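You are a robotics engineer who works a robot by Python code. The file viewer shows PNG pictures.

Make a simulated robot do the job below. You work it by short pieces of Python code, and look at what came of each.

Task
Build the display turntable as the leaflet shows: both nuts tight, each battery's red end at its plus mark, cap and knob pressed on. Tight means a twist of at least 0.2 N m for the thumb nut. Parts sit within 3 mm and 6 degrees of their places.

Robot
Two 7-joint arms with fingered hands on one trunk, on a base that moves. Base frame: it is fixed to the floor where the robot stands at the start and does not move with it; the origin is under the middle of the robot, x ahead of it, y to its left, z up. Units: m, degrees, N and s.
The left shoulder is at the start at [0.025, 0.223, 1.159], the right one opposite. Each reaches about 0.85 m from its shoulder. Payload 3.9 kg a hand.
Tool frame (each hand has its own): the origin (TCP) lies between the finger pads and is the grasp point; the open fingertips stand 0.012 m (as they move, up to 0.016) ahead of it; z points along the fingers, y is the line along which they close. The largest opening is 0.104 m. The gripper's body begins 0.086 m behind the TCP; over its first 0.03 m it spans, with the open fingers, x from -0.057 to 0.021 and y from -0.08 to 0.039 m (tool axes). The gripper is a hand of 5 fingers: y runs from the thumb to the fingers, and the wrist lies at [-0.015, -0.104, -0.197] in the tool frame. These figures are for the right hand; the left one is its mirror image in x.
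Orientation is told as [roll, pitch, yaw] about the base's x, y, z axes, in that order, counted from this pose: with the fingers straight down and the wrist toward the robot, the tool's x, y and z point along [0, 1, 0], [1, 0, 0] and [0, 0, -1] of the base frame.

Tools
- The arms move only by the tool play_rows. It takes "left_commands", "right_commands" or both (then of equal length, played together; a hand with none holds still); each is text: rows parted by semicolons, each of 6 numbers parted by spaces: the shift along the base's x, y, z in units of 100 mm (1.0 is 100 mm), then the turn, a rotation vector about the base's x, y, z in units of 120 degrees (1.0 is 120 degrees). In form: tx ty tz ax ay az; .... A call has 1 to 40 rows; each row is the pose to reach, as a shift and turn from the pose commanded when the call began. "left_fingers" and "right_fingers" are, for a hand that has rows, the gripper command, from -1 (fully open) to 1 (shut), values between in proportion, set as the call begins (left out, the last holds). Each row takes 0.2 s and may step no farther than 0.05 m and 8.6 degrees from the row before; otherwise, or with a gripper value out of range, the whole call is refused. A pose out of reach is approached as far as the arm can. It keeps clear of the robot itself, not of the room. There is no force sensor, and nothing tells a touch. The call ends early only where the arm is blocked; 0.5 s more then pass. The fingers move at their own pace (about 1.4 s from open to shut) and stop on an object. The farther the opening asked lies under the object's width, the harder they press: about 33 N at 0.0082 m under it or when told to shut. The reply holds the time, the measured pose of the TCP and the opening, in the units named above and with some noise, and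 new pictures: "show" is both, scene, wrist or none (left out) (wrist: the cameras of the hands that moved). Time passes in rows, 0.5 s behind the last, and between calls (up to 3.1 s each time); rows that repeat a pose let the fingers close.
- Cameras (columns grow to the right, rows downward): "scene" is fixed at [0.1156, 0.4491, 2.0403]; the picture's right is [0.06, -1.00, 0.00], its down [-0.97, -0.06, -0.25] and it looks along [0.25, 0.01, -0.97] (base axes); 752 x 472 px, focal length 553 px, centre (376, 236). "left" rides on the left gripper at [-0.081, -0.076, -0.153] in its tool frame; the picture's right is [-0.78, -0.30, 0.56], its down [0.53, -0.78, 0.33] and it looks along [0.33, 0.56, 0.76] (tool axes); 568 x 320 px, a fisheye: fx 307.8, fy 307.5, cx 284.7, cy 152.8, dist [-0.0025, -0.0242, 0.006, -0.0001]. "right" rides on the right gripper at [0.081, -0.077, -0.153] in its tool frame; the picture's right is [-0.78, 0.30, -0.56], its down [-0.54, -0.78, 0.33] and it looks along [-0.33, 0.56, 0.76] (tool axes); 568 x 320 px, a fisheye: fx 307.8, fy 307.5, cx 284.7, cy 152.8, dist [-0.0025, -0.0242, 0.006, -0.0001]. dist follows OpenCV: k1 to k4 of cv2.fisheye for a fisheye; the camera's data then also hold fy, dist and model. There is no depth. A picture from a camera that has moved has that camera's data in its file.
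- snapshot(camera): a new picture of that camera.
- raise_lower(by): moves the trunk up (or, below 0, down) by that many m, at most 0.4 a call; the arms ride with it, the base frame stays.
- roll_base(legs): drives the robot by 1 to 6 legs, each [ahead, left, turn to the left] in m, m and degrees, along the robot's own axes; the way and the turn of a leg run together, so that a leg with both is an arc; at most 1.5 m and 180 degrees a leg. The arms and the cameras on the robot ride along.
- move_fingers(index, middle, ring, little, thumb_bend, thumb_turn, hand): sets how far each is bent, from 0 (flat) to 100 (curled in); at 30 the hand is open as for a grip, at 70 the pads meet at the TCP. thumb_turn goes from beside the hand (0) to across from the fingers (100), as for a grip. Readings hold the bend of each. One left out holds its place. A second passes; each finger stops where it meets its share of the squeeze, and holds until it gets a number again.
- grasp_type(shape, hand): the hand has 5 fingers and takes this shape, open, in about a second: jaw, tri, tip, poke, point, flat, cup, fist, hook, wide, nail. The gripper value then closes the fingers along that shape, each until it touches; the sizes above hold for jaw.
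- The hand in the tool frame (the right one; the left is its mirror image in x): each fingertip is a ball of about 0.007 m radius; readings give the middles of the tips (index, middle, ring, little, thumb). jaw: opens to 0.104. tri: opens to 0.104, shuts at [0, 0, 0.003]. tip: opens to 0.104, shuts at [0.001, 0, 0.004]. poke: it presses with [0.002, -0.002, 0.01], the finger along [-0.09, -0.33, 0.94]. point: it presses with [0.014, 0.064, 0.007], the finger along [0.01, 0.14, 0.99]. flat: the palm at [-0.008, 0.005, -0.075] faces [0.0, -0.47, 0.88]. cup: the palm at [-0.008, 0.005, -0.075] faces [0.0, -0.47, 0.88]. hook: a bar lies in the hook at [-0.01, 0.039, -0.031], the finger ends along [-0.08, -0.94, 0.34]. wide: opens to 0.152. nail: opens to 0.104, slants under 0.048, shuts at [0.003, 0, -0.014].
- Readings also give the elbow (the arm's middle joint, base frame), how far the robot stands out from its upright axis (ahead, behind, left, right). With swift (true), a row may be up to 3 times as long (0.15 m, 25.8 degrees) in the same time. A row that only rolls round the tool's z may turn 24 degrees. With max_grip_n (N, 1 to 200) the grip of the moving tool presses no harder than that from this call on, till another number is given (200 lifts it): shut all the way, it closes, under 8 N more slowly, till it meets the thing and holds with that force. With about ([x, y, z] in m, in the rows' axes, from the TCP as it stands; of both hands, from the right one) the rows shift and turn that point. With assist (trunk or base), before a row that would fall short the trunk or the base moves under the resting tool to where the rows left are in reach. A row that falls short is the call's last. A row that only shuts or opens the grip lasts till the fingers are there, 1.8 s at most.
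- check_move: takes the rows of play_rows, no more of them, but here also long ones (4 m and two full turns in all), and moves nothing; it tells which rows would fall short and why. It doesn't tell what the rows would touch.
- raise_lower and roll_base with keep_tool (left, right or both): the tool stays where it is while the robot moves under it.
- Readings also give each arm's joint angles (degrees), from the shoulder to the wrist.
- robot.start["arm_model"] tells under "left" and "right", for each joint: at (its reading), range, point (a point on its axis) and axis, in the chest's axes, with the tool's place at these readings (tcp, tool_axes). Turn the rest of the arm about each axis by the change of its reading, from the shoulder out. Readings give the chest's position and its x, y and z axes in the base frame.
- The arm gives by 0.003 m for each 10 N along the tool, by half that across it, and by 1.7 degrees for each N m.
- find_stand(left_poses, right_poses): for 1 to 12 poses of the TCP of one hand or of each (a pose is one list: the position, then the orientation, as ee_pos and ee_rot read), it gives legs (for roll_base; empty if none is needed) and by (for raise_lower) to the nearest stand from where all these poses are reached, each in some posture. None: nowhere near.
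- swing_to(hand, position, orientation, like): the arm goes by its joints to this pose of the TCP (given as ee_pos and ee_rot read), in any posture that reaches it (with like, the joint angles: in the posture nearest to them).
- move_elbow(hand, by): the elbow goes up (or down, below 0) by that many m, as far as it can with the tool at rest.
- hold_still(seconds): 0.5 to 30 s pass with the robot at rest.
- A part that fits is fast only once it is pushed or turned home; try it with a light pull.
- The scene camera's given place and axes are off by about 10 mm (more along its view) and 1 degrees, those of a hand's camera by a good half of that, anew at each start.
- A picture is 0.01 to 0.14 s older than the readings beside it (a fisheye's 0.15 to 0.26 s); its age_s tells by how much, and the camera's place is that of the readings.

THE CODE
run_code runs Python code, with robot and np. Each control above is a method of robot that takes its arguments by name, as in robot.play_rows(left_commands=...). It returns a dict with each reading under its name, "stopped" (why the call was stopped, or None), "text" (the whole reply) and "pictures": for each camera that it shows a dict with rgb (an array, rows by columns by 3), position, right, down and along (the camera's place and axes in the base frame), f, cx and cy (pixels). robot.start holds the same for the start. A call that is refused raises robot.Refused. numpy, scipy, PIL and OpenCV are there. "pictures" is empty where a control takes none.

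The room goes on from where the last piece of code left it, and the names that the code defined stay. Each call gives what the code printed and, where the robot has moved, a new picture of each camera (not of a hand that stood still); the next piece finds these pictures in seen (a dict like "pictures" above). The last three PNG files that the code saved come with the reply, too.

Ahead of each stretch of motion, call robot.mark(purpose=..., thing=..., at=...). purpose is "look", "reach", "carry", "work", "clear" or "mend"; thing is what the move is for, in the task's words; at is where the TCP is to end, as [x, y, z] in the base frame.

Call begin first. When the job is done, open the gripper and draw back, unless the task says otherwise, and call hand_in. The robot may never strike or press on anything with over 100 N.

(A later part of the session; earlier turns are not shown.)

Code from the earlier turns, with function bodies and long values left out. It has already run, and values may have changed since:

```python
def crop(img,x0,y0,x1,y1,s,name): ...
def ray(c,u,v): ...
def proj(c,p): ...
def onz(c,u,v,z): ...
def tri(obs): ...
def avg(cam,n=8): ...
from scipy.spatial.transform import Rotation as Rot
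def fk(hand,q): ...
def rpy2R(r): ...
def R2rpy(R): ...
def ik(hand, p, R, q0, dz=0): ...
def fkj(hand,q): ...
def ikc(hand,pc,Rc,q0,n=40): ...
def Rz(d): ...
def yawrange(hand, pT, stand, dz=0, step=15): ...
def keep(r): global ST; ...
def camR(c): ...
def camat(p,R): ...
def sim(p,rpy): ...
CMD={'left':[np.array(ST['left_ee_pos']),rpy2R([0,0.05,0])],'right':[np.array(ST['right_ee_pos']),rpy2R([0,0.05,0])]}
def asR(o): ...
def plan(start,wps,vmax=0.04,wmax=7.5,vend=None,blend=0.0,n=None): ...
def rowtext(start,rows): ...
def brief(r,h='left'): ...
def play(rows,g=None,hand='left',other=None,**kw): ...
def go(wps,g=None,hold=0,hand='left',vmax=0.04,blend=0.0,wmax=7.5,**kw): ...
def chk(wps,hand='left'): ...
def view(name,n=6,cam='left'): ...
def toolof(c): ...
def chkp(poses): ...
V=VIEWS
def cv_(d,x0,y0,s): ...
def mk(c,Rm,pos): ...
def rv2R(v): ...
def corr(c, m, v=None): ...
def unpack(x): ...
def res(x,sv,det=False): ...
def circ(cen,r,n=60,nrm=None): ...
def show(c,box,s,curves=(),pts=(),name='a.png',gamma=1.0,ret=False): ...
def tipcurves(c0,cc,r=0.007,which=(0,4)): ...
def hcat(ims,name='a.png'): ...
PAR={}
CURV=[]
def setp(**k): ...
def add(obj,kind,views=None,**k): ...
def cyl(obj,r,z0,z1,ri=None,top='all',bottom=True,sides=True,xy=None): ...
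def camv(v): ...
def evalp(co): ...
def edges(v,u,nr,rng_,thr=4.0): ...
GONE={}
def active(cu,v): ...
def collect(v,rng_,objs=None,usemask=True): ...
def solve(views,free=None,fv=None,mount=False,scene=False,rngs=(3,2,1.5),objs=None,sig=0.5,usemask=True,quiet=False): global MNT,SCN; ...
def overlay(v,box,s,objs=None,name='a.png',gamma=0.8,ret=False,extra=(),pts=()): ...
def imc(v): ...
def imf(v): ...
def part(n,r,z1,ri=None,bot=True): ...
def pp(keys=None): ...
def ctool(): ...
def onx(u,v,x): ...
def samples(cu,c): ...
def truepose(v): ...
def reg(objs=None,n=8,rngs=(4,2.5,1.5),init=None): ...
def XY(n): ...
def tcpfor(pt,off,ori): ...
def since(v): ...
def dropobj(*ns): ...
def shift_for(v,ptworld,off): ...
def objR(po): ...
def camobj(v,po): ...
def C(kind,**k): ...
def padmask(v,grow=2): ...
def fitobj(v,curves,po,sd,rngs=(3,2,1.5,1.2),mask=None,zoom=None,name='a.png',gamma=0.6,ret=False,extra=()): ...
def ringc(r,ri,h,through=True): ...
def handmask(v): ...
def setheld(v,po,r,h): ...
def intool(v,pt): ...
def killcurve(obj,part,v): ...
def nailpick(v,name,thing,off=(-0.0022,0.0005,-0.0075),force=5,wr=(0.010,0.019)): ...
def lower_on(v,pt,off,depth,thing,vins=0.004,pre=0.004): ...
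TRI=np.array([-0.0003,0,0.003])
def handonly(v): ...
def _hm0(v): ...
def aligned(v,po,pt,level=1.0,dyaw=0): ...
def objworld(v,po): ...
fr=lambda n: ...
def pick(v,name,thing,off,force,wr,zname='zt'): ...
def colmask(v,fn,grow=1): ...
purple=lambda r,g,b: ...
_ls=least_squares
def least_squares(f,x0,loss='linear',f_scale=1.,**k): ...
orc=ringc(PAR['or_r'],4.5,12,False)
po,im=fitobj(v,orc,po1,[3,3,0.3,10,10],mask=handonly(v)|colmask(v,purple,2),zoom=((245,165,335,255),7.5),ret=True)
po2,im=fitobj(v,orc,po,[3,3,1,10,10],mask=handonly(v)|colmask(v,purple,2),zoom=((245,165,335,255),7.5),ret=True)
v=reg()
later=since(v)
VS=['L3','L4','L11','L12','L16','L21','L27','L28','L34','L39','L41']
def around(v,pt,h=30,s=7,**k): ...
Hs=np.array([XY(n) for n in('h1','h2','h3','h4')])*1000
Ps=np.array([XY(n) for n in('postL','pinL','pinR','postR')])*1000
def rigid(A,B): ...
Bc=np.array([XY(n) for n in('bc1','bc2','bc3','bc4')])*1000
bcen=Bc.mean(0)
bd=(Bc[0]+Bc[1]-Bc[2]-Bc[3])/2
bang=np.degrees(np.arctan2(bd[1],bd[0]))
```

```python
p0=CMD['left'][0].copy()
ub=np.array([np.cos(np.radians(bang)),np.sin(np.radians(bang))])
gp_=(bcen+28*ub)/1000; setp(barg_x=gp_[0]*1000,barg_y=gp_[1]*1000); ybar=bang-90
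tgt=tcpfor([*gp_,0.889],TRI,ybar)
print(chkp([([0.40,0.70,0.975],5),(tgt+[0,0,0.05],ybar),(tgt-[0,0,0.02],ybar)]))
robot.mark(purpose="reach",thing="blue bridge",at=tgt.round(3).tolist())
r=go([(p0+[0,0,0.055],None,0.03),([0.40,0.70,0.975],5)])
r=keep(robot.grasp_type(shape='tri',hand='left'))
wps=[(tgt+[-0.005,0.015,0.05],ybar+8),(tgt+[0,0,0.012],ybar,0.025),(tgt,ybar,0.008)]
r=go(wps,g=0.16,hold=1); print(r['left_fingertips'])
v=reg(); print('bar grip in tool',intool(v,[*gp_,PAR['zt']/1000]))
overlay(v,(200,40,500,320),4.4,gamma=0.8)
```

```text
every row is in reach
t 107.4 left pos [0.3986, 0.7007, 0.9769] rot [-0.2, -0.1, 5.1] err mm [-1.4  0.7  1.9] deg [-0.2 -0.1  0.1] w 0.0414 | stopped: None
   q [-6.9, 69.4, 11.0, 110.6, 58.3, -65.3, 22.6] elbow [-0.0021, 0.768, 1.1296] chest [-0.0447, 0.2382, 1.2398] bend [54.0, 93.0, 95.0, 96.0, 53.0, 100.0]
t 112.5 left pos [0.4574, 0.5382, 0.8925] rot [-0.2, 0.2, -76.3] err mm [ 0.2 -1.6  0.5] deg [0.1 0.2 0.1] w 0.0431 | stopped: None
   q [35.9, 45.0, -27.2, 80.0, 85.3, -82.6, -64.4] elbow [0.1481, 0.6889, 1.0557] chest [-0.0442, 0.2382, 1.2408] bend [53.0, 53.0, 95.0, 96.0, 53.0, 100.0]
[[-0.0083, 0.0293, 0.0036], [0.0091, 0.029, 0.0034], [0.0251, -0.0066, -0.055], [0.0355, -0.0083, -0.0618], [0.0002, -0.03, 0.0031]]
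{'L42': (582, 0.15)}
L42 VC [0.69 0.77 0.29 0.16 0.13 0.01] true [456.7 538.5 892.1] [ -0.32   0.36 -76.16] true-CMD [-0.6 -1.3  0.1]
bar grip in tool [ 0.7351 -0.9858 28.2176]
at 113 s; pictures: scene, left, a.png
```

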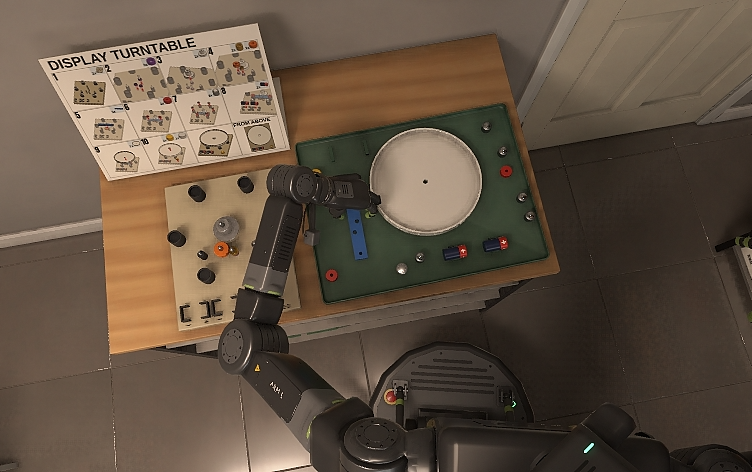

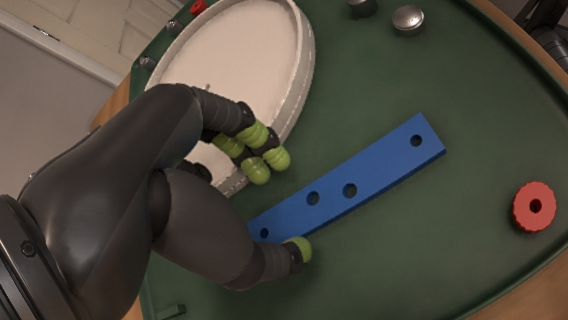

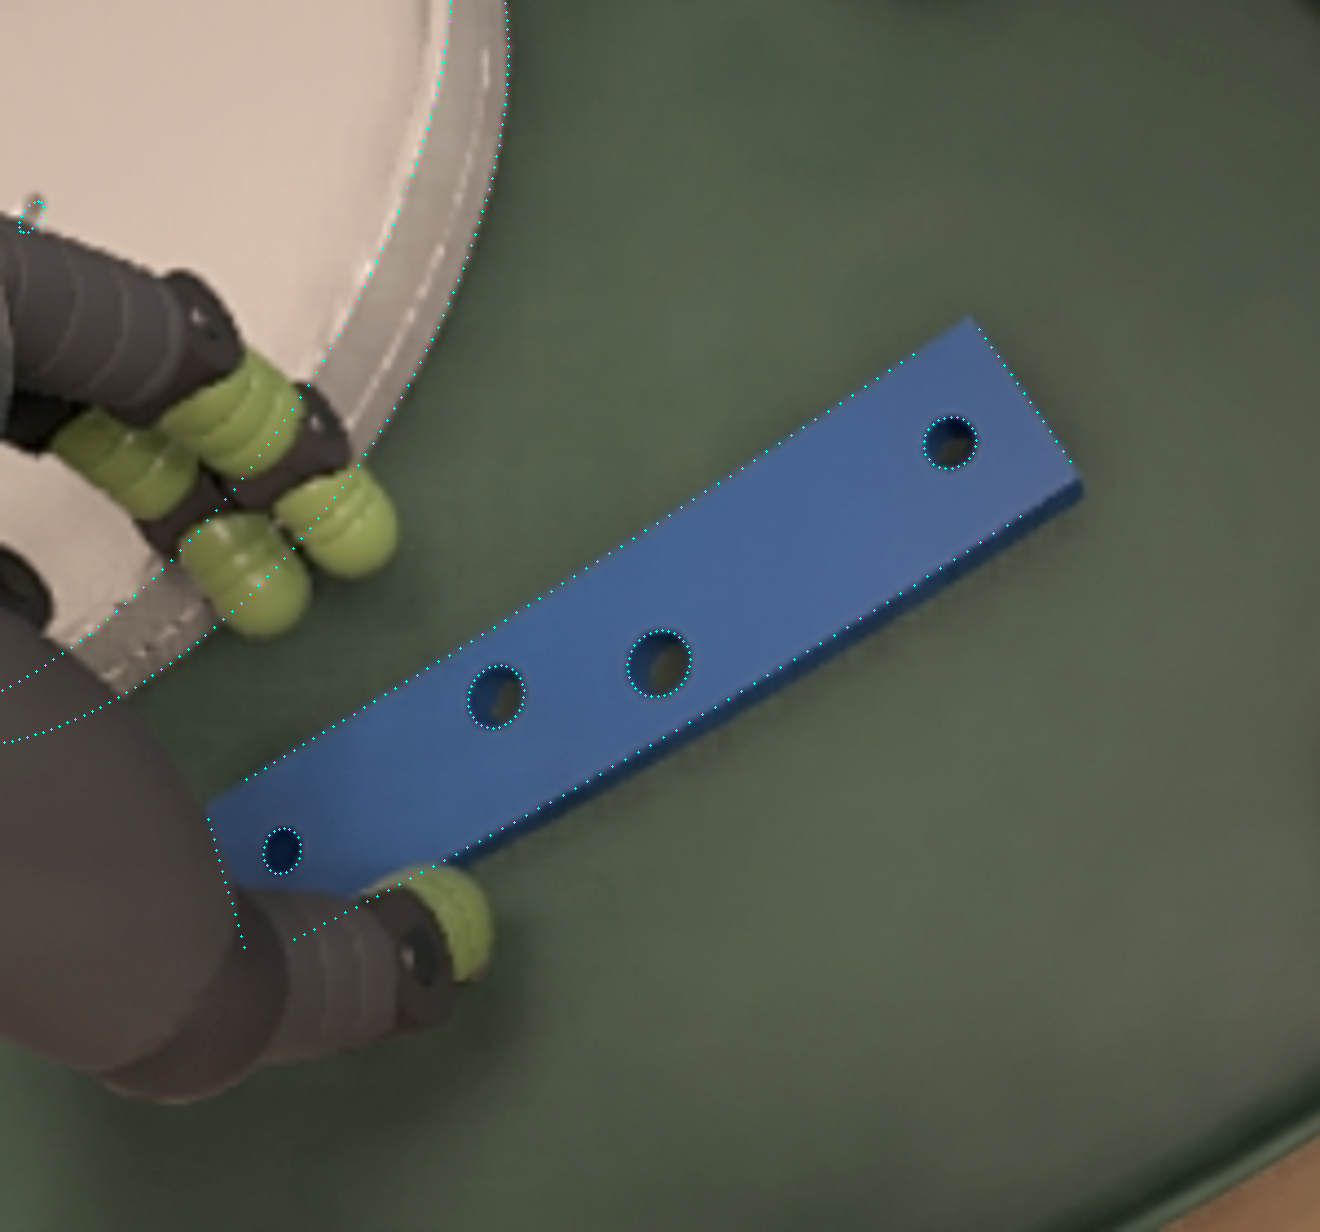

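```python
def Ln(a,b,**k):
    for q in (*a,*b): PAR['#%g'%q]=float(q)
    return dict(kind='line',a=tuple('#%g'%q for q in a),b=tuple('#%g'%q for q in b),**k)
BH=[(58.15,0,3.6),(15.2,-4.25,4.6),(-8.85,4.4,4.6),(-58.15,0,3.6)]; hb=7.2
barc=[C('circle',x=a,y=b,z=hb,r=r_,part='all',sr=.8) for a,b,r_ in BH]+[Ln((-70.2,-14.1,hb),(70.2,-14.1,hb)),Ln((-70.2,14.1,hb),(70.2,14.1,hb),sr=.7),Ln((-70.2,-14.1,hb),(-70.2,14.1,hb),sr=.7),Ln((-70.2,14.1,0),(70.2,14.1,0),sr=.7,w=.5)]
v1=pick('L42','barg','blue bridge',[0,-0.3,9.8],12,(0.02,0.031)); GONE['bar']=GONE['barg']
po1,im1=fitobj(v1,barc,[-28,0,10.3,0,0,0],[3,3,2,3,3,3],mask=handonly(v1),zoom=((230,90,480,270),2.8),ret=True)
p0=CMD['left'][0].copy()
robot.mark(purpose="carry",thing="blue bridge",at=[0.353,0.827,0.935])
r=go([(p0+[0,0,0.03],None,0.01)])
v=reg()
po,im=fitobj(v,barc,po1,[3,3,2,5,5,3],mask=handonly(v),zoom=((230,90,480,270),2.8),ret=True)
hcat([im1,im])
```

```text
shift [ 0.0004  0.0009 -0.0184]
t 113.6 left pos [0.4569, 0.5388, 0.8748] rot [-0.2, 0.1, -76.3] err mm [-0.8 -1.9  1.2] deg [0.1 0.2 0.1] w 0.0435 | stopped: None
   q [34.9, 44.2, -27.5, 78.1, 84.8, -81.1, -66.6] elbow [0.1449, 0.681, 1.0548] chest [-0.0446, 0.2379, 1.2409] bend [53.0, 53.0, 95.0, 96.0, 53.0, 100.0]
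t 114.3 left pos [0.457, 0.5409, 0.8762] rot [-0.2, 0.2, -76.1] err mm [-0.7  0.2  2.6] deg [0.1 0.2 0.3] w 0.0285 | stopped: None
   q [34.9, 44.3, -27.5, 78.1, 84.6, -81.2, -66.4] elbow [0.1441, 0.6853, 1.0511] chest [-0.0447, 0.2381, 1.2408] bend [60.0, 60.0, 95.0, 96.0, 58.0, 100.0]
[[-0.0091, 0.0197, 0.0037], [0.009, 0.0198, 0.0038], [0.0251, -0.0066, -0.055], [0.0355, -0.0083, -0.0618], [-0.0003, -0.0243, 0.0032]]
{'L43': (512, 0.15)}
L43 VC [-0.35  0.29 -1.56  0.06  0.12  0.01] true [456.5 540.4 875. ] [ -0.18   0.53 -76.12] true-CMD [-1.2 -0.3  1.5]
barg in tool [ 0.3374  0.8777 11.1131]
fit [-27.75   0.61  10.86  -0.35   0.08  -0.38] sd [0.04 0.09 0.14 0.24 0.26 0.13] n 244 med 0.1
t 116.0 left pos [0.457, 0.5424, 0.9047] rot [-0.1, 0.0, -76.2] err mm [-0.7  1.7  1.1] deg [-0.   0.1  0.2] w 0.0025 | stopped: None
   q [36.7, 45.6, -26.7, 80.4, 85.8, -83.8, -63.9] elbow [0.1495, 0.6895, 1.0638] chest [-0.0442, 0.2382, 1.2408] bend [69.0, 70.0, 95.0, 96.0, 68.0, 100.0]
{'L44': (368, 0.21)}
L44 VC [-0.16 -1.35  0.37  0.12  0.13  0.01] true [457.1 542.3 903. ] [ -0.41   0.29 -76.19] true-CMD [-0.6  1.6 -0.5]
fit [-28.62  -0.08  11.19  -2.27  -5.98  -2.34] sd [0.35 0.51 0.97 1.76 0.97 0.52] n 25 med 0.36
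at 116 s; pictures: scene, left, a.png
```

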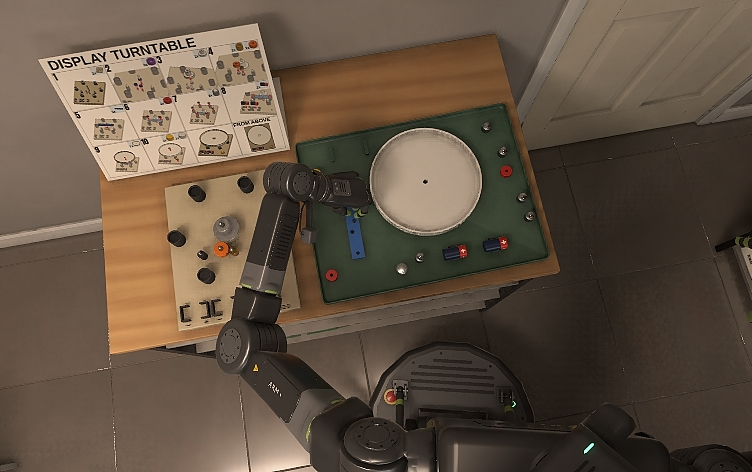

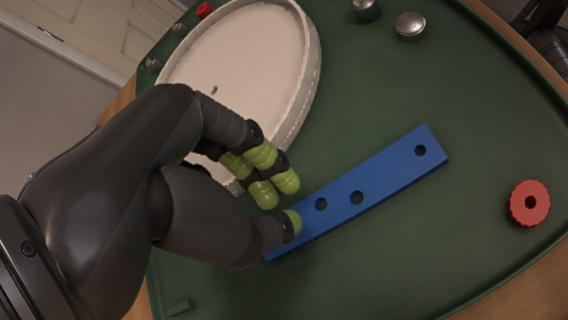

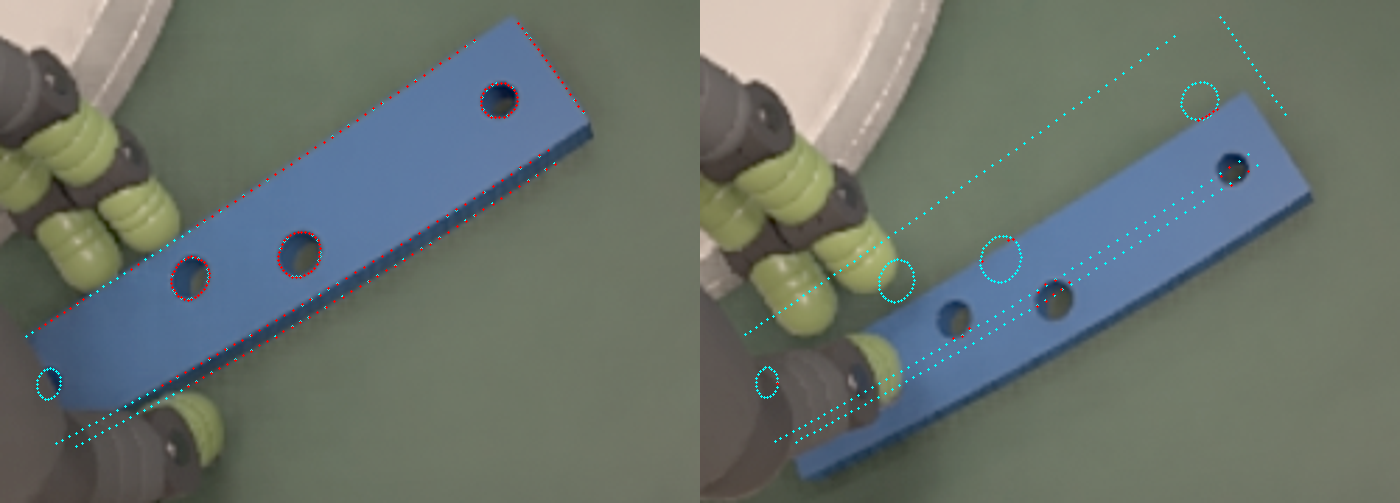

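```python
p,R=truepose('L44'); g_=R.T@(np.r_[bcen,PAR['zt']]/1000-p)*1000
pob,im=fitobj('L44',barc,[*g_,0,0,0],[3,3,0.5,.5,.5,3],mask=handonly('L44'),zoom=((230,90,480,270),2.8),ret=True)
ow=objworld('L44',pob); ex=R@objR(pob)[:,0]; print(ow,bcen,np.degrees(np.arctan2(ex[1],ex[0])),bang)
gp2=ow[0][:2]/1000+0.028*ex[:2]; setp(barg_x=gp2[0]*1000,barg_y=gp2[1]*1000)
d=shift_for('L44',[*gp2,PAR['zt']/1000],np.array([0,0.3,11.0])/1000); print(d)
p0=CMD['left'][0].copy()
robot.mark(purpose="mend",thing="blue bridge",at=(p0+d).round(3).tolist())
rows=plan(CMD['left'],[(p0+[d[0],d[1],-0.008],None,0.003),(p0+d,None,0.007)]); rows+=[rows[-1]]
r=play(rows,g=0.16); print(r['left_fingertips'])
v=reg(); print(intool(v,[*gp2,PAR['zt']/1000]))
po1,im1=fitobj(v,barc,[-28,0,11,0,0,0],[3,3,2,3,3,3],mask=handonly(v),zoom=((230,90,480,270),2.8),ret=True)
hcat([im,im1])
```

```text
fit [-26.68   3.12  39.49  -0.06  -0.01   0.35] sd [0.08 0.18 0.32 0.48 0.43 0.23] n 44 med 0.26
(array([431.6245, 533.0695, 863.7323]), array([ 0.4655, -0.1152])) [429.7279 533.1711] 14.165734026896834 13.565917470063832
[ 0.0017 -0.0022 -0.0281]
t 118.8 left pos [0.4583, 0.5373, 0.8766] rot [-0.1, 0.0, -76.2] err mm [-1.  -1.3  1.1] deg [-0.   0.1  0.2] w 0.042 | stopped: None
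   q [35.0, 43.9, -27.5, 78.0, 84.5, -81.3, -66.3] elbow [0.1501, 0.6831, 1.0512] chest [-0.0445, 0.2383, 1.2408] bend [53.0, 54.0, 95.0, 96.0, 54.0, 100.0]
[[-0.0089, 0.0292, 0.004], [0.0089, 0.0283, 0.004], [0.0247, -0.0073, -0.0563], [0.0361, -0.0093, -0.0626], [0.0003, -0.0292, 0.003]]
{'L45': (314, 0.23)}
L45 VC [-0.76 -0.54 -0.29  0.14  0.17  0.05] true [457.8 537.6 874.9] [ -0.35   0.35 -76.19] true-CMD [-1.6 -0.9 -0.6]
[ 1.5681 -1.9259 10.9626]
fit [-28.92   0.83  11.84   0.37   1.15  -1.66] sd [0.41 0.61 1.05 1.72 1.33 0.65] n 20 med 0.22
at 119 s; pictures: scene, left, a.png
```

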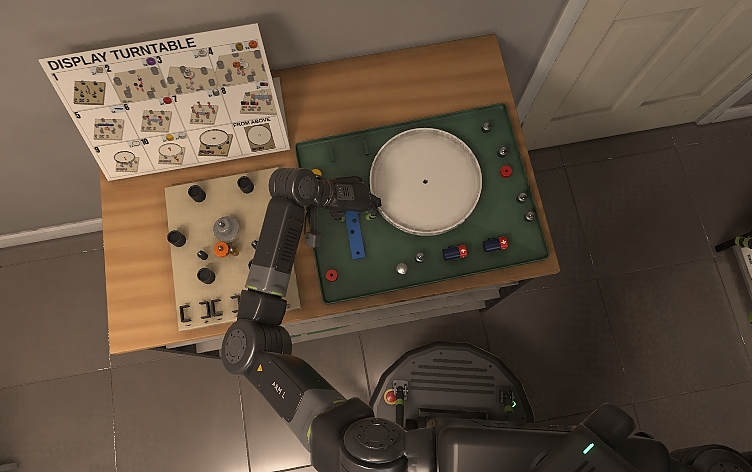

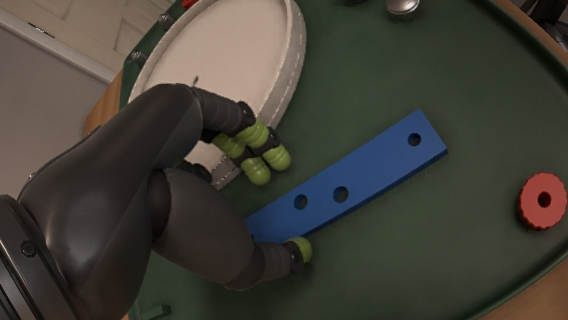

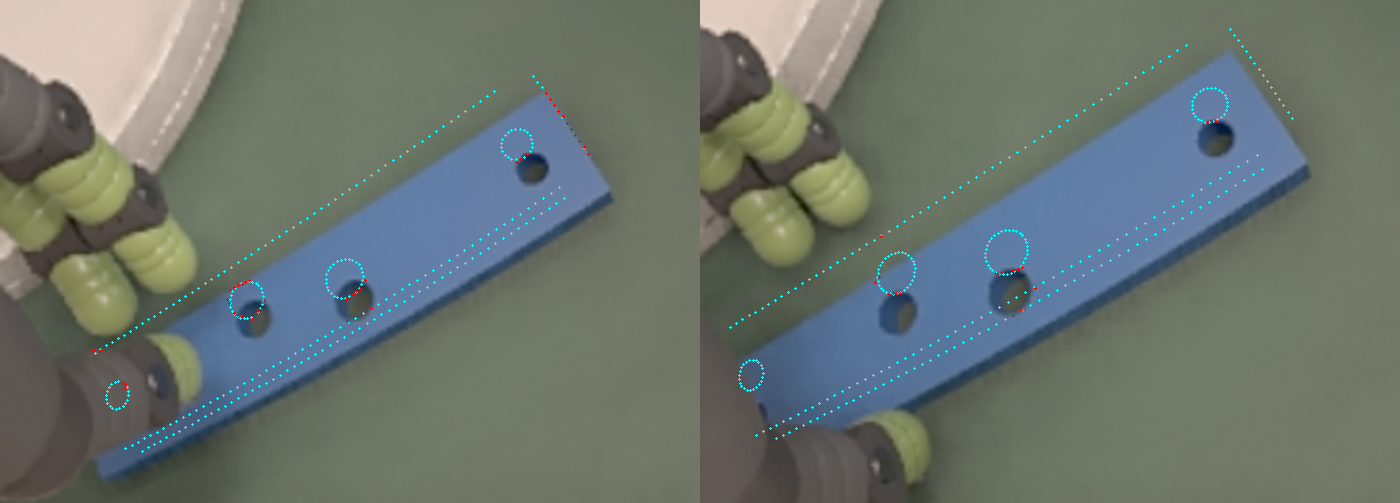

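```python
def initobj(v,pts3,px,po,free):
    po=np.array(po,float)
    def f(q):
        z=po.copy(); z[free]=q; return (proj(camobj(v,z),np.array(pts3)/1000)-np.array(px)).ravel()
    s=_ls(f,po[free]); po[free]=s.x; print('init',po.round(2),np.abs(s.fun).max().round(2)); return po
H3=[(a,b,hb) for a,b,_ in BH[1:]]
q=initobj('L45',H3,[(230+(u-700)/2.8-.5,90+w/2.8-.5) for u,w in [(898,312),(1010,291),(1215,138)]],[-28,0,11,0,0,0],[0,1,5])
po1,im1=fitobj('L45',barc,q,[3,3,2,3,3,3],mask=handonly('L45'),zoom=((230,90,480,270),2.8),ret=True)
q=initobj('L44',H3,[(230+(u)/2.8-.5,90+w/2.8-.5) for u,w in [(254,319),(354,299),(532,168)]],[-28,0,39.5,0,0,0],[0,1,5])
pob,im=fitobj('L44',barc,q,[3,3,2,3,3,3],mask=handonly('L44'),zoom=((230,90,480,270),2.8),ret=True)
print(objworld('L44',pob),objworld('L45',po1))
hcat([im,im1])
```

```text
init [-26.46  -7.26  11.     0.     0.    -0.87] 0.33
fit [-26.28  -7.56  11.06  -0.15   0.34  -0.65] sd [0.04 0.08 0.13 0.24 0.25 0.12] n 250 med 0.07
init [-26.62  -2.38  39.5    0.     0.    -0.75] 0.28
fit [-26.59  -2.89  39.03  -0.24   0.17  -0.67] sd [0.05 0.09 0.18 0.31 0.35 0.14] n 246 med 0.08
(array([430.2795, 538.9202, 864.2188]), array([0.2411, 0.0145])) (array([430.3881, 538.7428, 864.0241]), array([ 0.0593, -0.1898]))
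at 119 s; pictures: a.png
```

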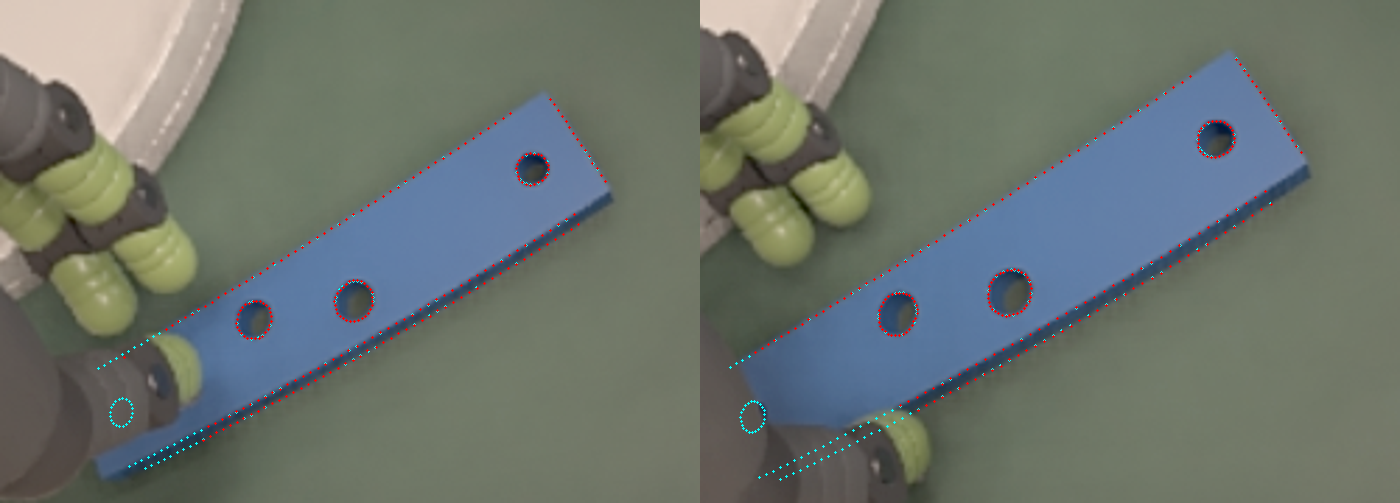

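```python
p0=CMD['left'][0].copy(); R=CMD['left'][1]
r=go([(p0+R@np.array([0.001,-0.0068,0.0003]),None,0.005)])
r=play([tuple(CMD['left'])]*4,g=1,max_grip_n=10); print(r['left_fingertips'])
v=reg()
q=po1.copy(); q[1]+=7; q[0]-=1
po1,im1=fitobj(v,barc,q,[3,3,2,3,3,3],rngs=(5,4,3,2,1.5),mask=handonly(v),zoom=((230,90,480,270),5),ret=True); print(objworld(v,po1))
im1.save('a.png')
```

```text
t 119.9 left pos [0.4572, 0.5449, 0.8762] rot [-0.1, 0.0, -76.2] err mm [-1.5 -0.5  1. ] deg [-0.   0.1  0.2] w 0.0433 | stopped: None
   q [35.0, 44.3, -27.2, 77.4, 84.9, -81.5, -67.2] elbow [0.1465, 0.684, 1.054] chest [-0.0443, 0.238, 1.2408] bend [53.0, 53.0, 95.0, 96.0, 53.0, 100.0]
t 121.3 left pos [0.457, 0.5453, 0.8762] rot [-0.1, 0.3, -76.3] err mm [-1.7 -0.1  1. ] deg [0.3 0.2 0.1] w 0.0233 | stopped: None
   q [35.1, 44.3, -27.2, 77.4, 84.8, -81.6, -67.1] elbow [0.1465, 0.684, 1.054] chest [-0.0444, 0.2382, 1.2408] bend [62.0, 62.0, 96.0, 97.0, 60.0, 100.0]
[[-0.0091, 0.0162, 0.004], [0.0086, 0.0173, 0.0038], [0.0247, -0.0068, -0.0563], [0.0356, -0.0092, -0.0628], [-0.0002, -0.0209, 0.0029]]
{'L46': (315, 0.24)}
L46 VC [ 0.71 -0.14  0.24  0.1   0.14  0.06] true [457.3 544.2 875.3] [ -0.35   0.48 -76.18] true-CMD [-1.4 -1.3  0.2]
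fit [-27.55  -1.8   11.52  -0.51   0.08  -0.57] sd [0.04 0.08 0.13 0.25 0.26 0.13] n 237 med 0.09
(array([430.0062, 539.4024, 864.0087]), array([0.2498, 0.0971]))
at 121 s; pictures: scene, left, a.png
```

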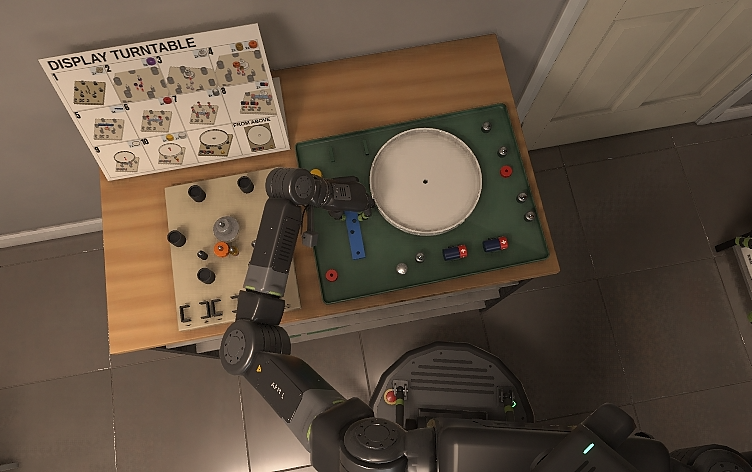

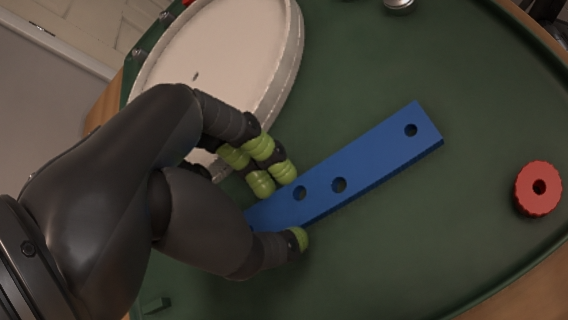

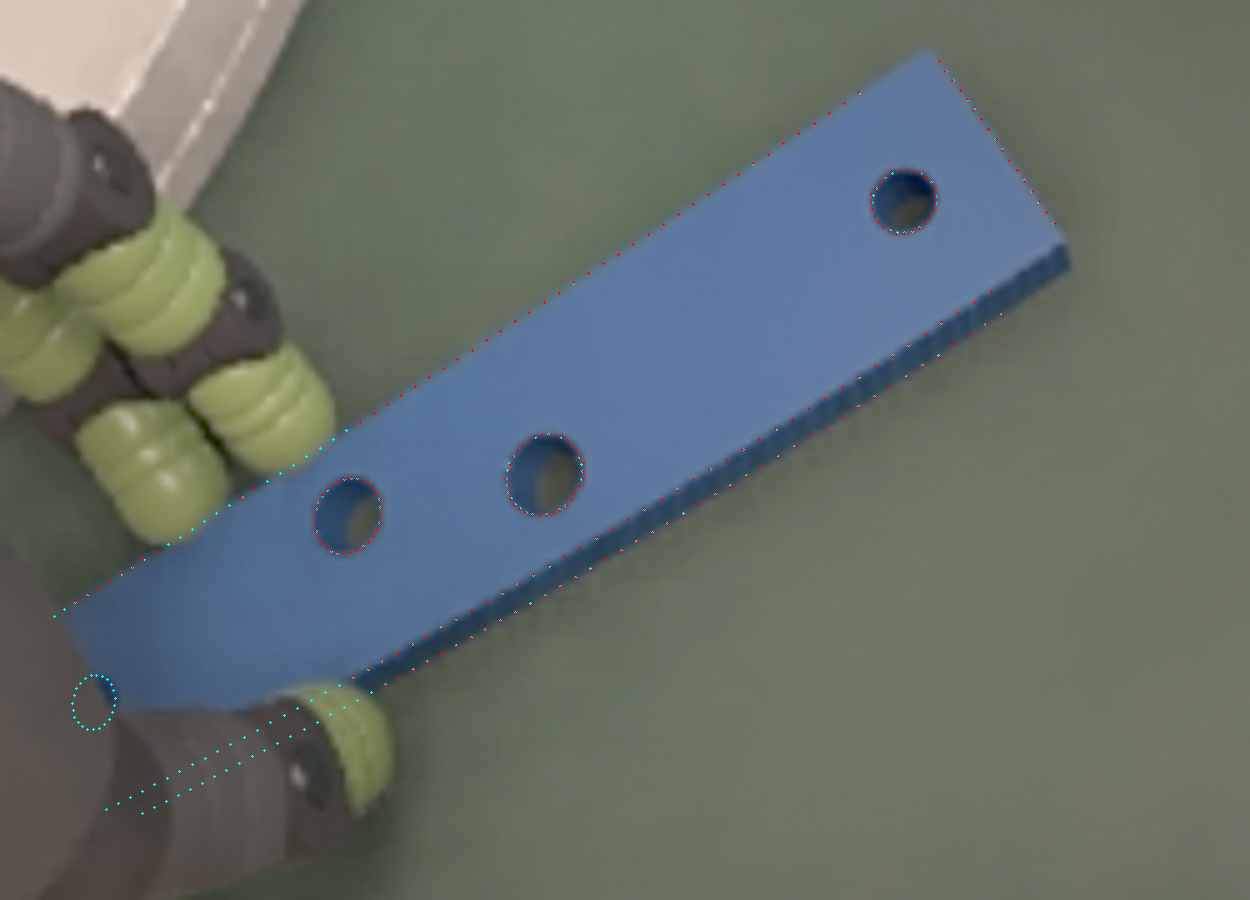

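```python
p0=CMD['left'][0].copy()
robot.mark(purpose="carry",thing="blue bridge",at=[0.353,0.827,0.935])
r=go([(p0+[0,0,0.024],None,0.008)]); print(r['left_fingertips'])
v=reg()
po,im=fitobj(v,barc,po1,[3,3,2,5,5,3],rngs=(6,4,3,2,1.5),mask=handonly(v),zoom=((230,90,480,270),5),ret=True); print(objworld(v,po))
im.save('a.png')
```

```text
t 122.7 left pos [0.4586, 0.545, 0.9006] rot [-0.2, 0.0, -76.1] err mm [-0.1 -0.4  1.4] deg [-0.   0.2  0.3] w 0.0222 | stopped: None
   q [36.5, 45.3, -26.6, 79.6, 85.6, -83.6, -64.6] elbow [0.1477, 0.6895, 1.0586] chest [-0.0441, 0.2382, 1.2408] bend [62.0, 62.0, 100.0, 100.0, 60.0, 100.0]
[[-0.0091, 0.0162, 0.004], [0.0092, 0.017, 0.0049], [0.0253, -0.0051, -0.0654], [0.037, -0.0048, -0.0708], [-0.0002, -0.0209, 0.0029]]
{'L47': (348, 0.21)}
L47 VC [-0.42  1.21 -1.73  0.18  0.22  0.09] true [457.9 544.7 897.7] [ -0.35   0.36 -76.17] true-CMD [-0.9 -0.8 -1.5]
fit [-27.15  -1.23  12.31  -1.31   2.48  -0.72] sd [0.04 0.09 0.15 0.26 0.28 0.14] n 235 med 0.1
(array([431.1034, 539.4162, 885.5176]), array([-2.2981,  0.406 ]))
at 123 s; pictures: scene, left, a.png
```

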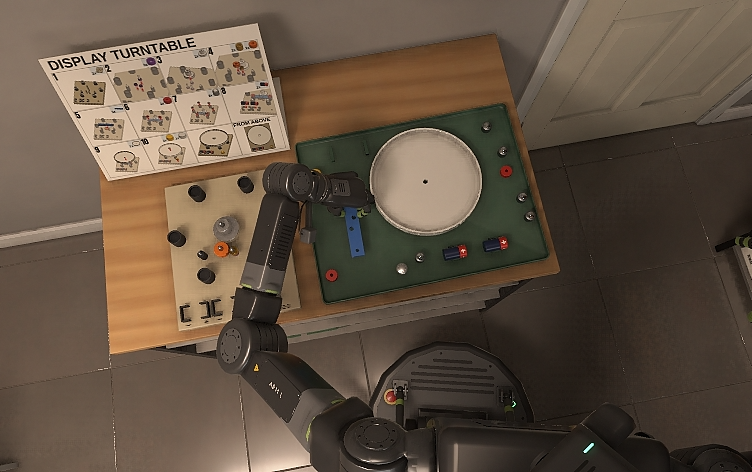

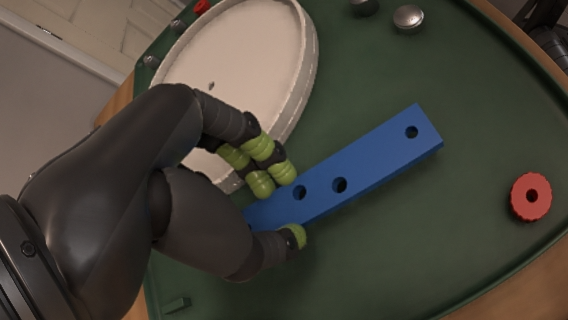

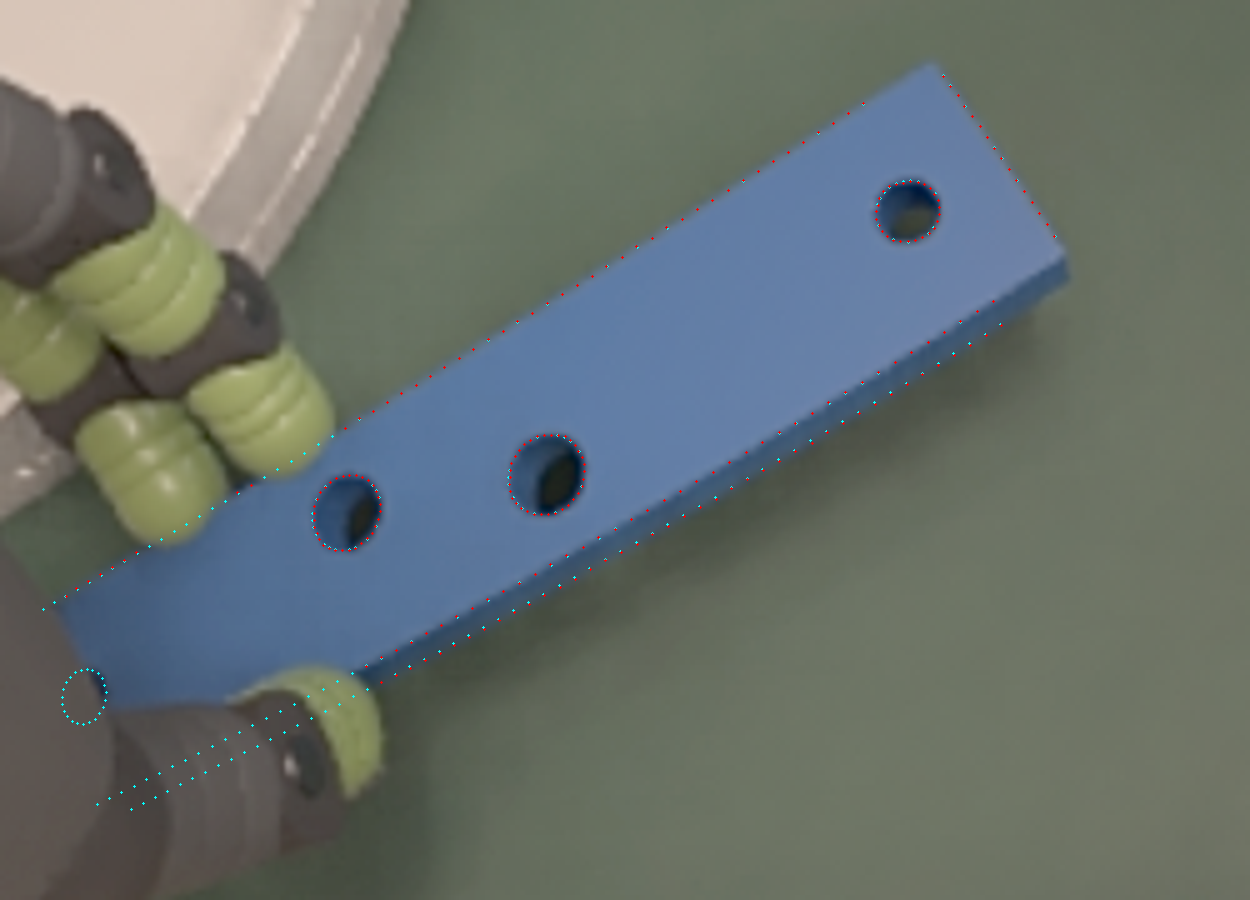

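```python
p0=CMD['left'][0].copy()
wps=[(p0+[-0.01,0.015,0.035],ybar+10),([0.385,0.64,0.955],-15)]
r=go(wps,max_grip_n=7); print(r['left_fingertips'])
v=reg()
po,im=fitobj(v,barc,po,[3,3,2,5,5,3],rngs=(6,4,3,2,1.5),mask=handonly(v),zoom=((230,90,480,270),5),ret=True); print(objworld(v,po))
im.save('a.png')
```

```text
t 125.2 left pos [0.386, 0.6394, 0.9565] rot [-0.3, -0.4, -15.1] err mm [ 1.  -0.6  1.5] deg [-0.4 -0.3 -0.1] w 0.0037 | stopped: None
   q [-8.8, 72.1, 5.3, 113.9, 68.1, -56.2, 7.2] elbow [-0.0021, 0.7733, 1.1414] chest [-0.0441, 0.2391, 1.2417] bend [67.0, 69.0, 95.0, 96.0, 68.0, 100.0]
[[-0.0094, 0.0105, 0.0039], [0.0093, 0.0091, 0.0038], [0.0257, -0.0069, -0.0563], [0.036, -0.0079, -0.0609], [-0.0003, -0.0108, 0.0029]]
{'L48': (517, 0.16)}
L48 VC [ 1.43  0.48 -0.28  0.02 -0.09  0.12] true [385.2 639.7 955.2] [ -0.26  -0.18 -15.07] true-CMD [ 0.2 -0.3  0.2]
fit [-29.43   0.54  12.83 -18.58 -11.94  -7.12] sd [0.61 0.68 1.7  0.49 0.93 0.18] n 103 med 0.11
(array([378.1118, 611.0763, 942.5293]), array([-14.5678,  16.2338]))
at 125 s; pictures: scene, left, a.png
```

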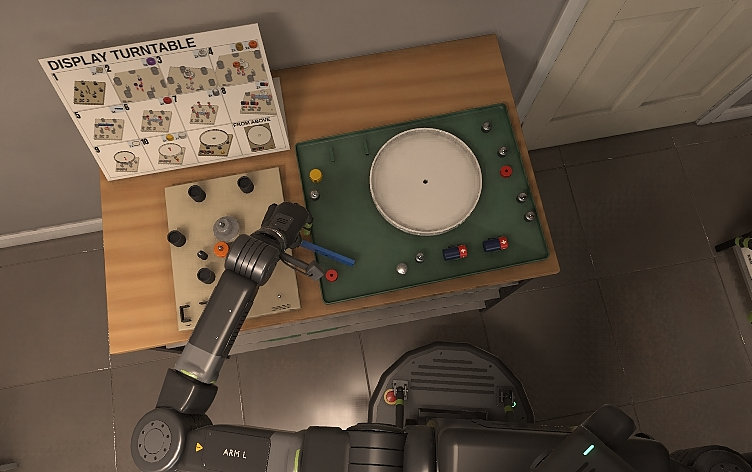

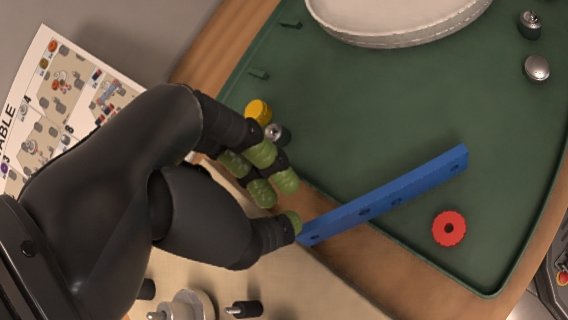

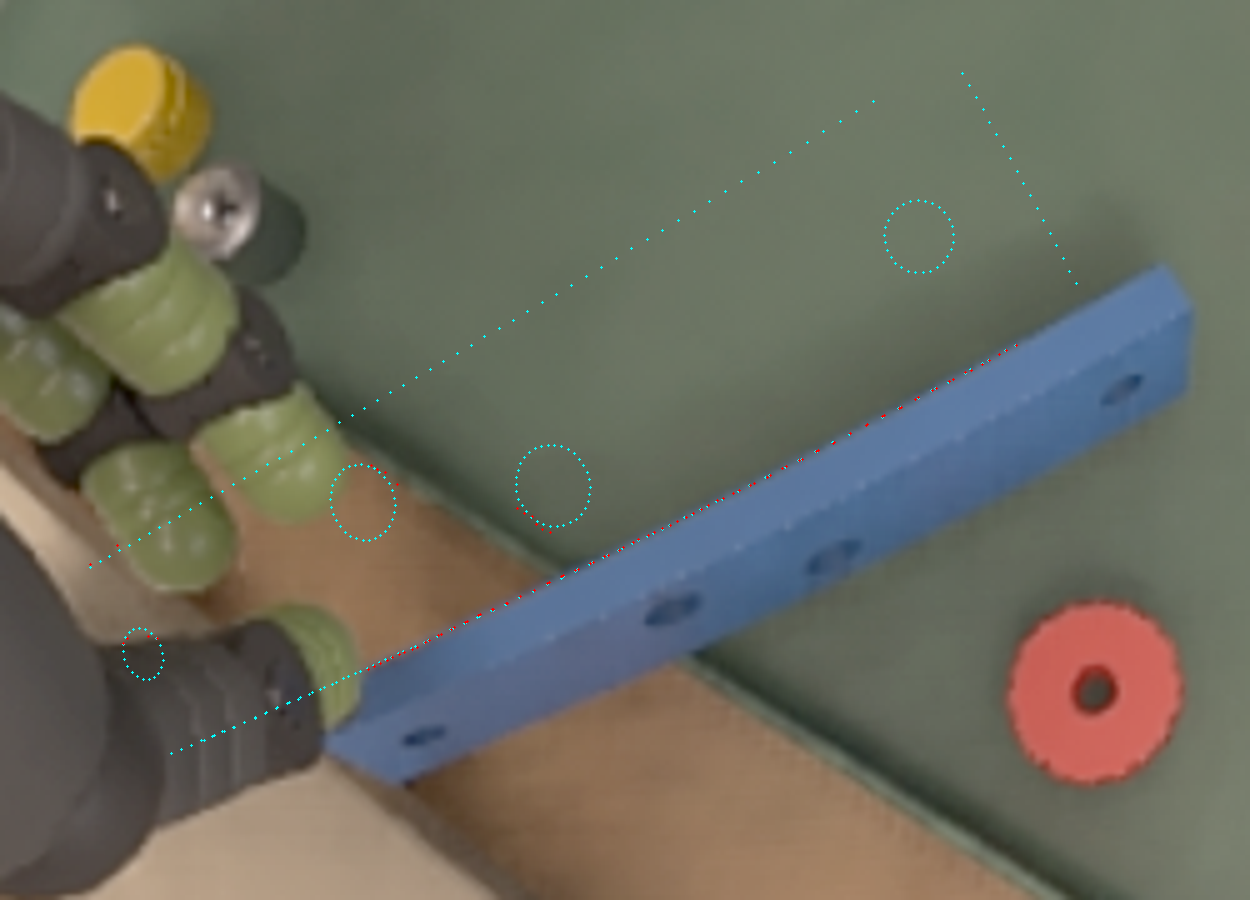

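```python
robot.mark(purpose="mend",thing="blue bridge",at=CMD['left'][0].round(3).tolist())
r=keep(robot.hold_still(seconds=0.6)); brief(r)
v=reg(); V['S6']=avg('scene',8)
hcat([show(V[v],(270,110,500,300),4,gamma=.7,ret=True),show(V['S6'],(280,215,370,300),5.5,ret=True)])
print(np.abs(V[v]['rgb'].astype(float)-V['L48']['rgb'])[130:260,300:480].mean())
```

```text
t 125.8 left pos [0.3858, 0.6394, 0.9563] rot [-0.3, -0.3, -15.2] err mm [ 0.8 -0.6  1.3] deg [-0.4 -0.2 -0.2] w 0.0 | stopped: None
   q [-8.7, 72.1, 5.2, 113.9, 68.1, -56.2, 7.1] elbow [-0.0021, 0.7733, 1.1414] chest [-0.0441, 0.239, 1.2417] bend [70.0, 71.0, 97.0, 98.0, 70.0, 100.0]
{'L49': (516, 0.15)}
L49 VC [ 1.44  0.4  -0.45  0.05 -0.06  0.04] true [385.1 639.6 954.9] [ -0.22  -0.07 -15.21] true-CMD [ 0.1 -0.4 -0.1]
1.4968091168091169
at 126 s; pictures: scene, left, a.png
```

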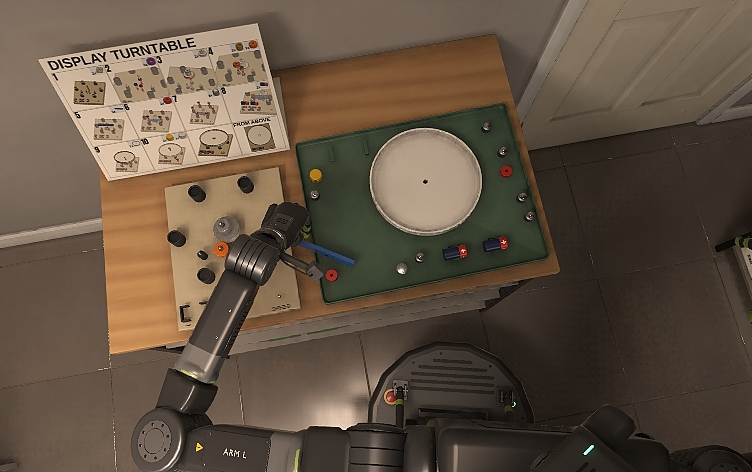

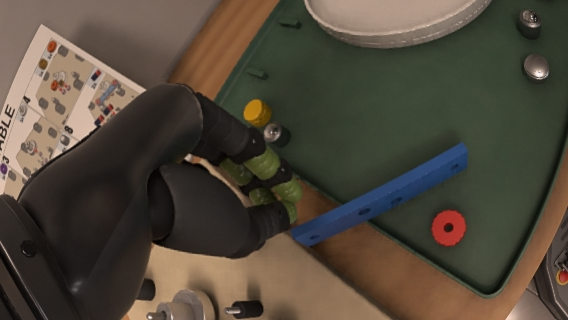

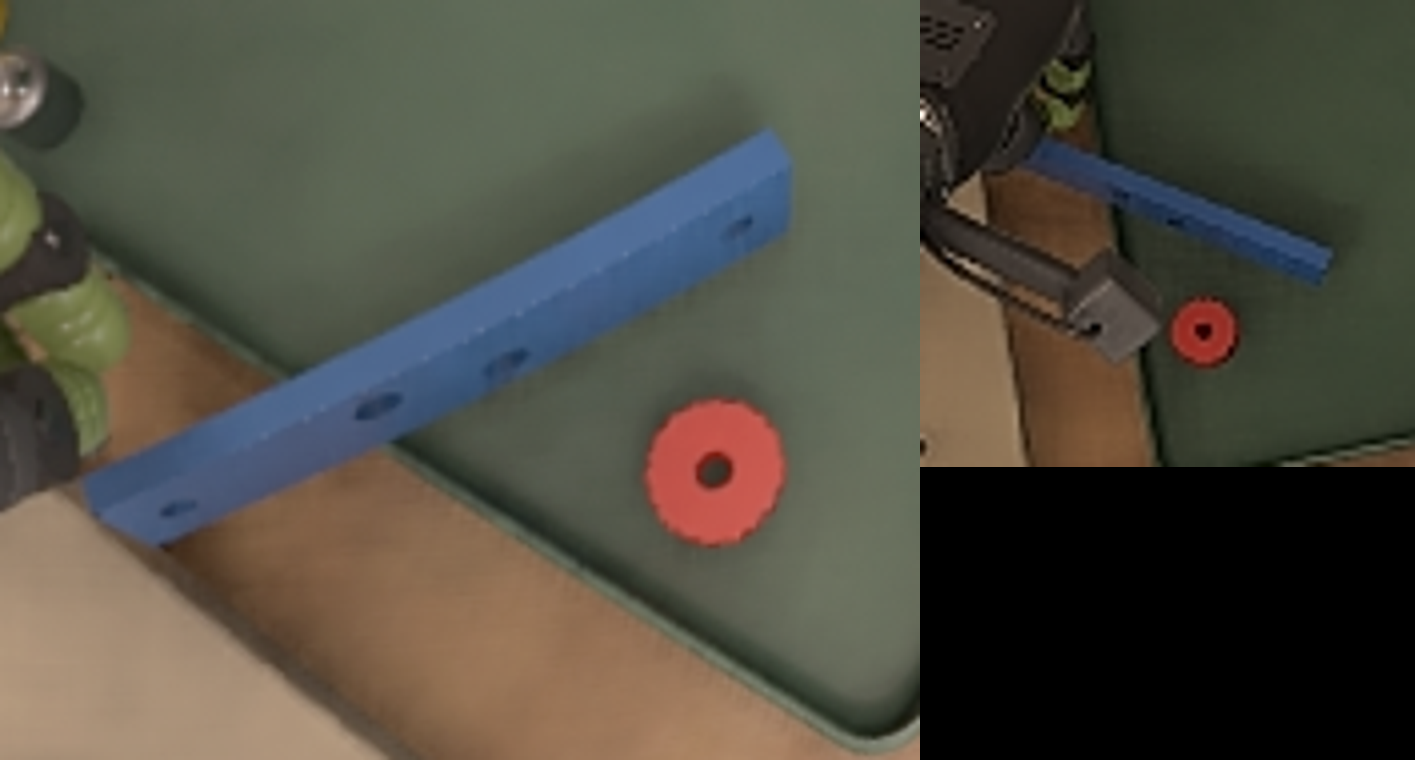

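```python
def camw(v,T):
    c=camv(v); Ro=Rot.from_rotvec(np.radians(T[3:])).as_matrix(); d=mk(c,Ro.T@camR(c),Ro.T@(c['position']-np.array(T[:3])/1000)); return d
v='L49'
cpx=lambda u,w:(270+u/4-.5,110+w/4-.5); spx=lambda u,w:(280+(u-920)/5.5-.5,215+w/5.5-.5)
ob=[(v,(58.15,0,hb),cpx(177,509)),(v,(15.2,-4.25,hb),cpx(378,404)),(v,(-8.85,4.4,hb),cpx(505,365)),(v,(-58.15,0,hb),cpx(737,228)),
    (v,(-70.2,-14.1,0),cpx(770,127)),(v,(-70.2,-14.1,hb),cpx(791,160)),(v,(-70.2,14.1,hb),cpx(788,232)),(v,(70.2,-14.1,0),cpx(82,481)),(v,(70.2,-14.1,hb),cpx(98,516)),
    ('S6',(-70.2,-14.1,0),spx(1333,254)),('S6',(-70.2,14.1,hb),spx(1318,286)),('S6',(15.2,-4.25,hb),spx(1120,195)),('S6',(-8.85,4.4,hb),spx(1175,220))]
Rb=np.array([[.4,.9,0],[0,0,-1],[-.9,.4,0]]).T; Rb=Rot.from_matrix(Rb/np.linalg.norm(Rb,axis=0)).as_rotvec()
f=lambda T:np.concatenate([proj(camw(a,T),np.array(b)/1000)-c for a,b,c in ob])
s=_ls(f,np.r_[380,600,885,np.degrees(Rb)]); TB=s.x; print(s.fun.round(1)); Rb=Rot.from_rotvec(np.radians(TB[3:])).as_matrix(); print(TB[:3],Rb.T)
for x in(70.2,-70.2):
    for y in(14.1,-14.1): print(x,y,TB[:3]+Rb@[x,y,hb/2])
hcat([show(V['L19'],(385,0,568,80),4,gamma=.6,ret=True),show(V['L32'],(250,105,400,235),4.4,gamma=.5,ret=True)],'a.png')
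hcat([show(V['L5'],(260,0,400,80),5,gamma=.6,ret=True),show(V['S6'],(290,120,380,180),7,gamma=.7,ret=True)],'b.png')
```

```text
[ 0.9 -0.1  0.2  0.7  0.3 -0.4 -0.3  0.1 -0.   0.5 -0.  -0.   0.  -0.3
  0.3  0.  -1.4 -0.2  0.  -0.5  0.2 -0.   0.1 -0.2  0.3  0.5]
[371.9847 597.9608 885.4789] [[ 0.2952  0.9467  0.1291]
 [-0.0568  0.1522 -0.9867]
 [-0.9537  0.2839  0.0987]]
70.2 14.1 [388.4733 667.5863 880.9812]
70.2 -14.1 [390.0742 663.2938 908.8066]
-70.2 14.1 [347.0282 534.6722 862.8618]
-70.2 -14.1 [348.6291 530.3797 890.6871]
at 126 s; pictures: a.png, b.png
```

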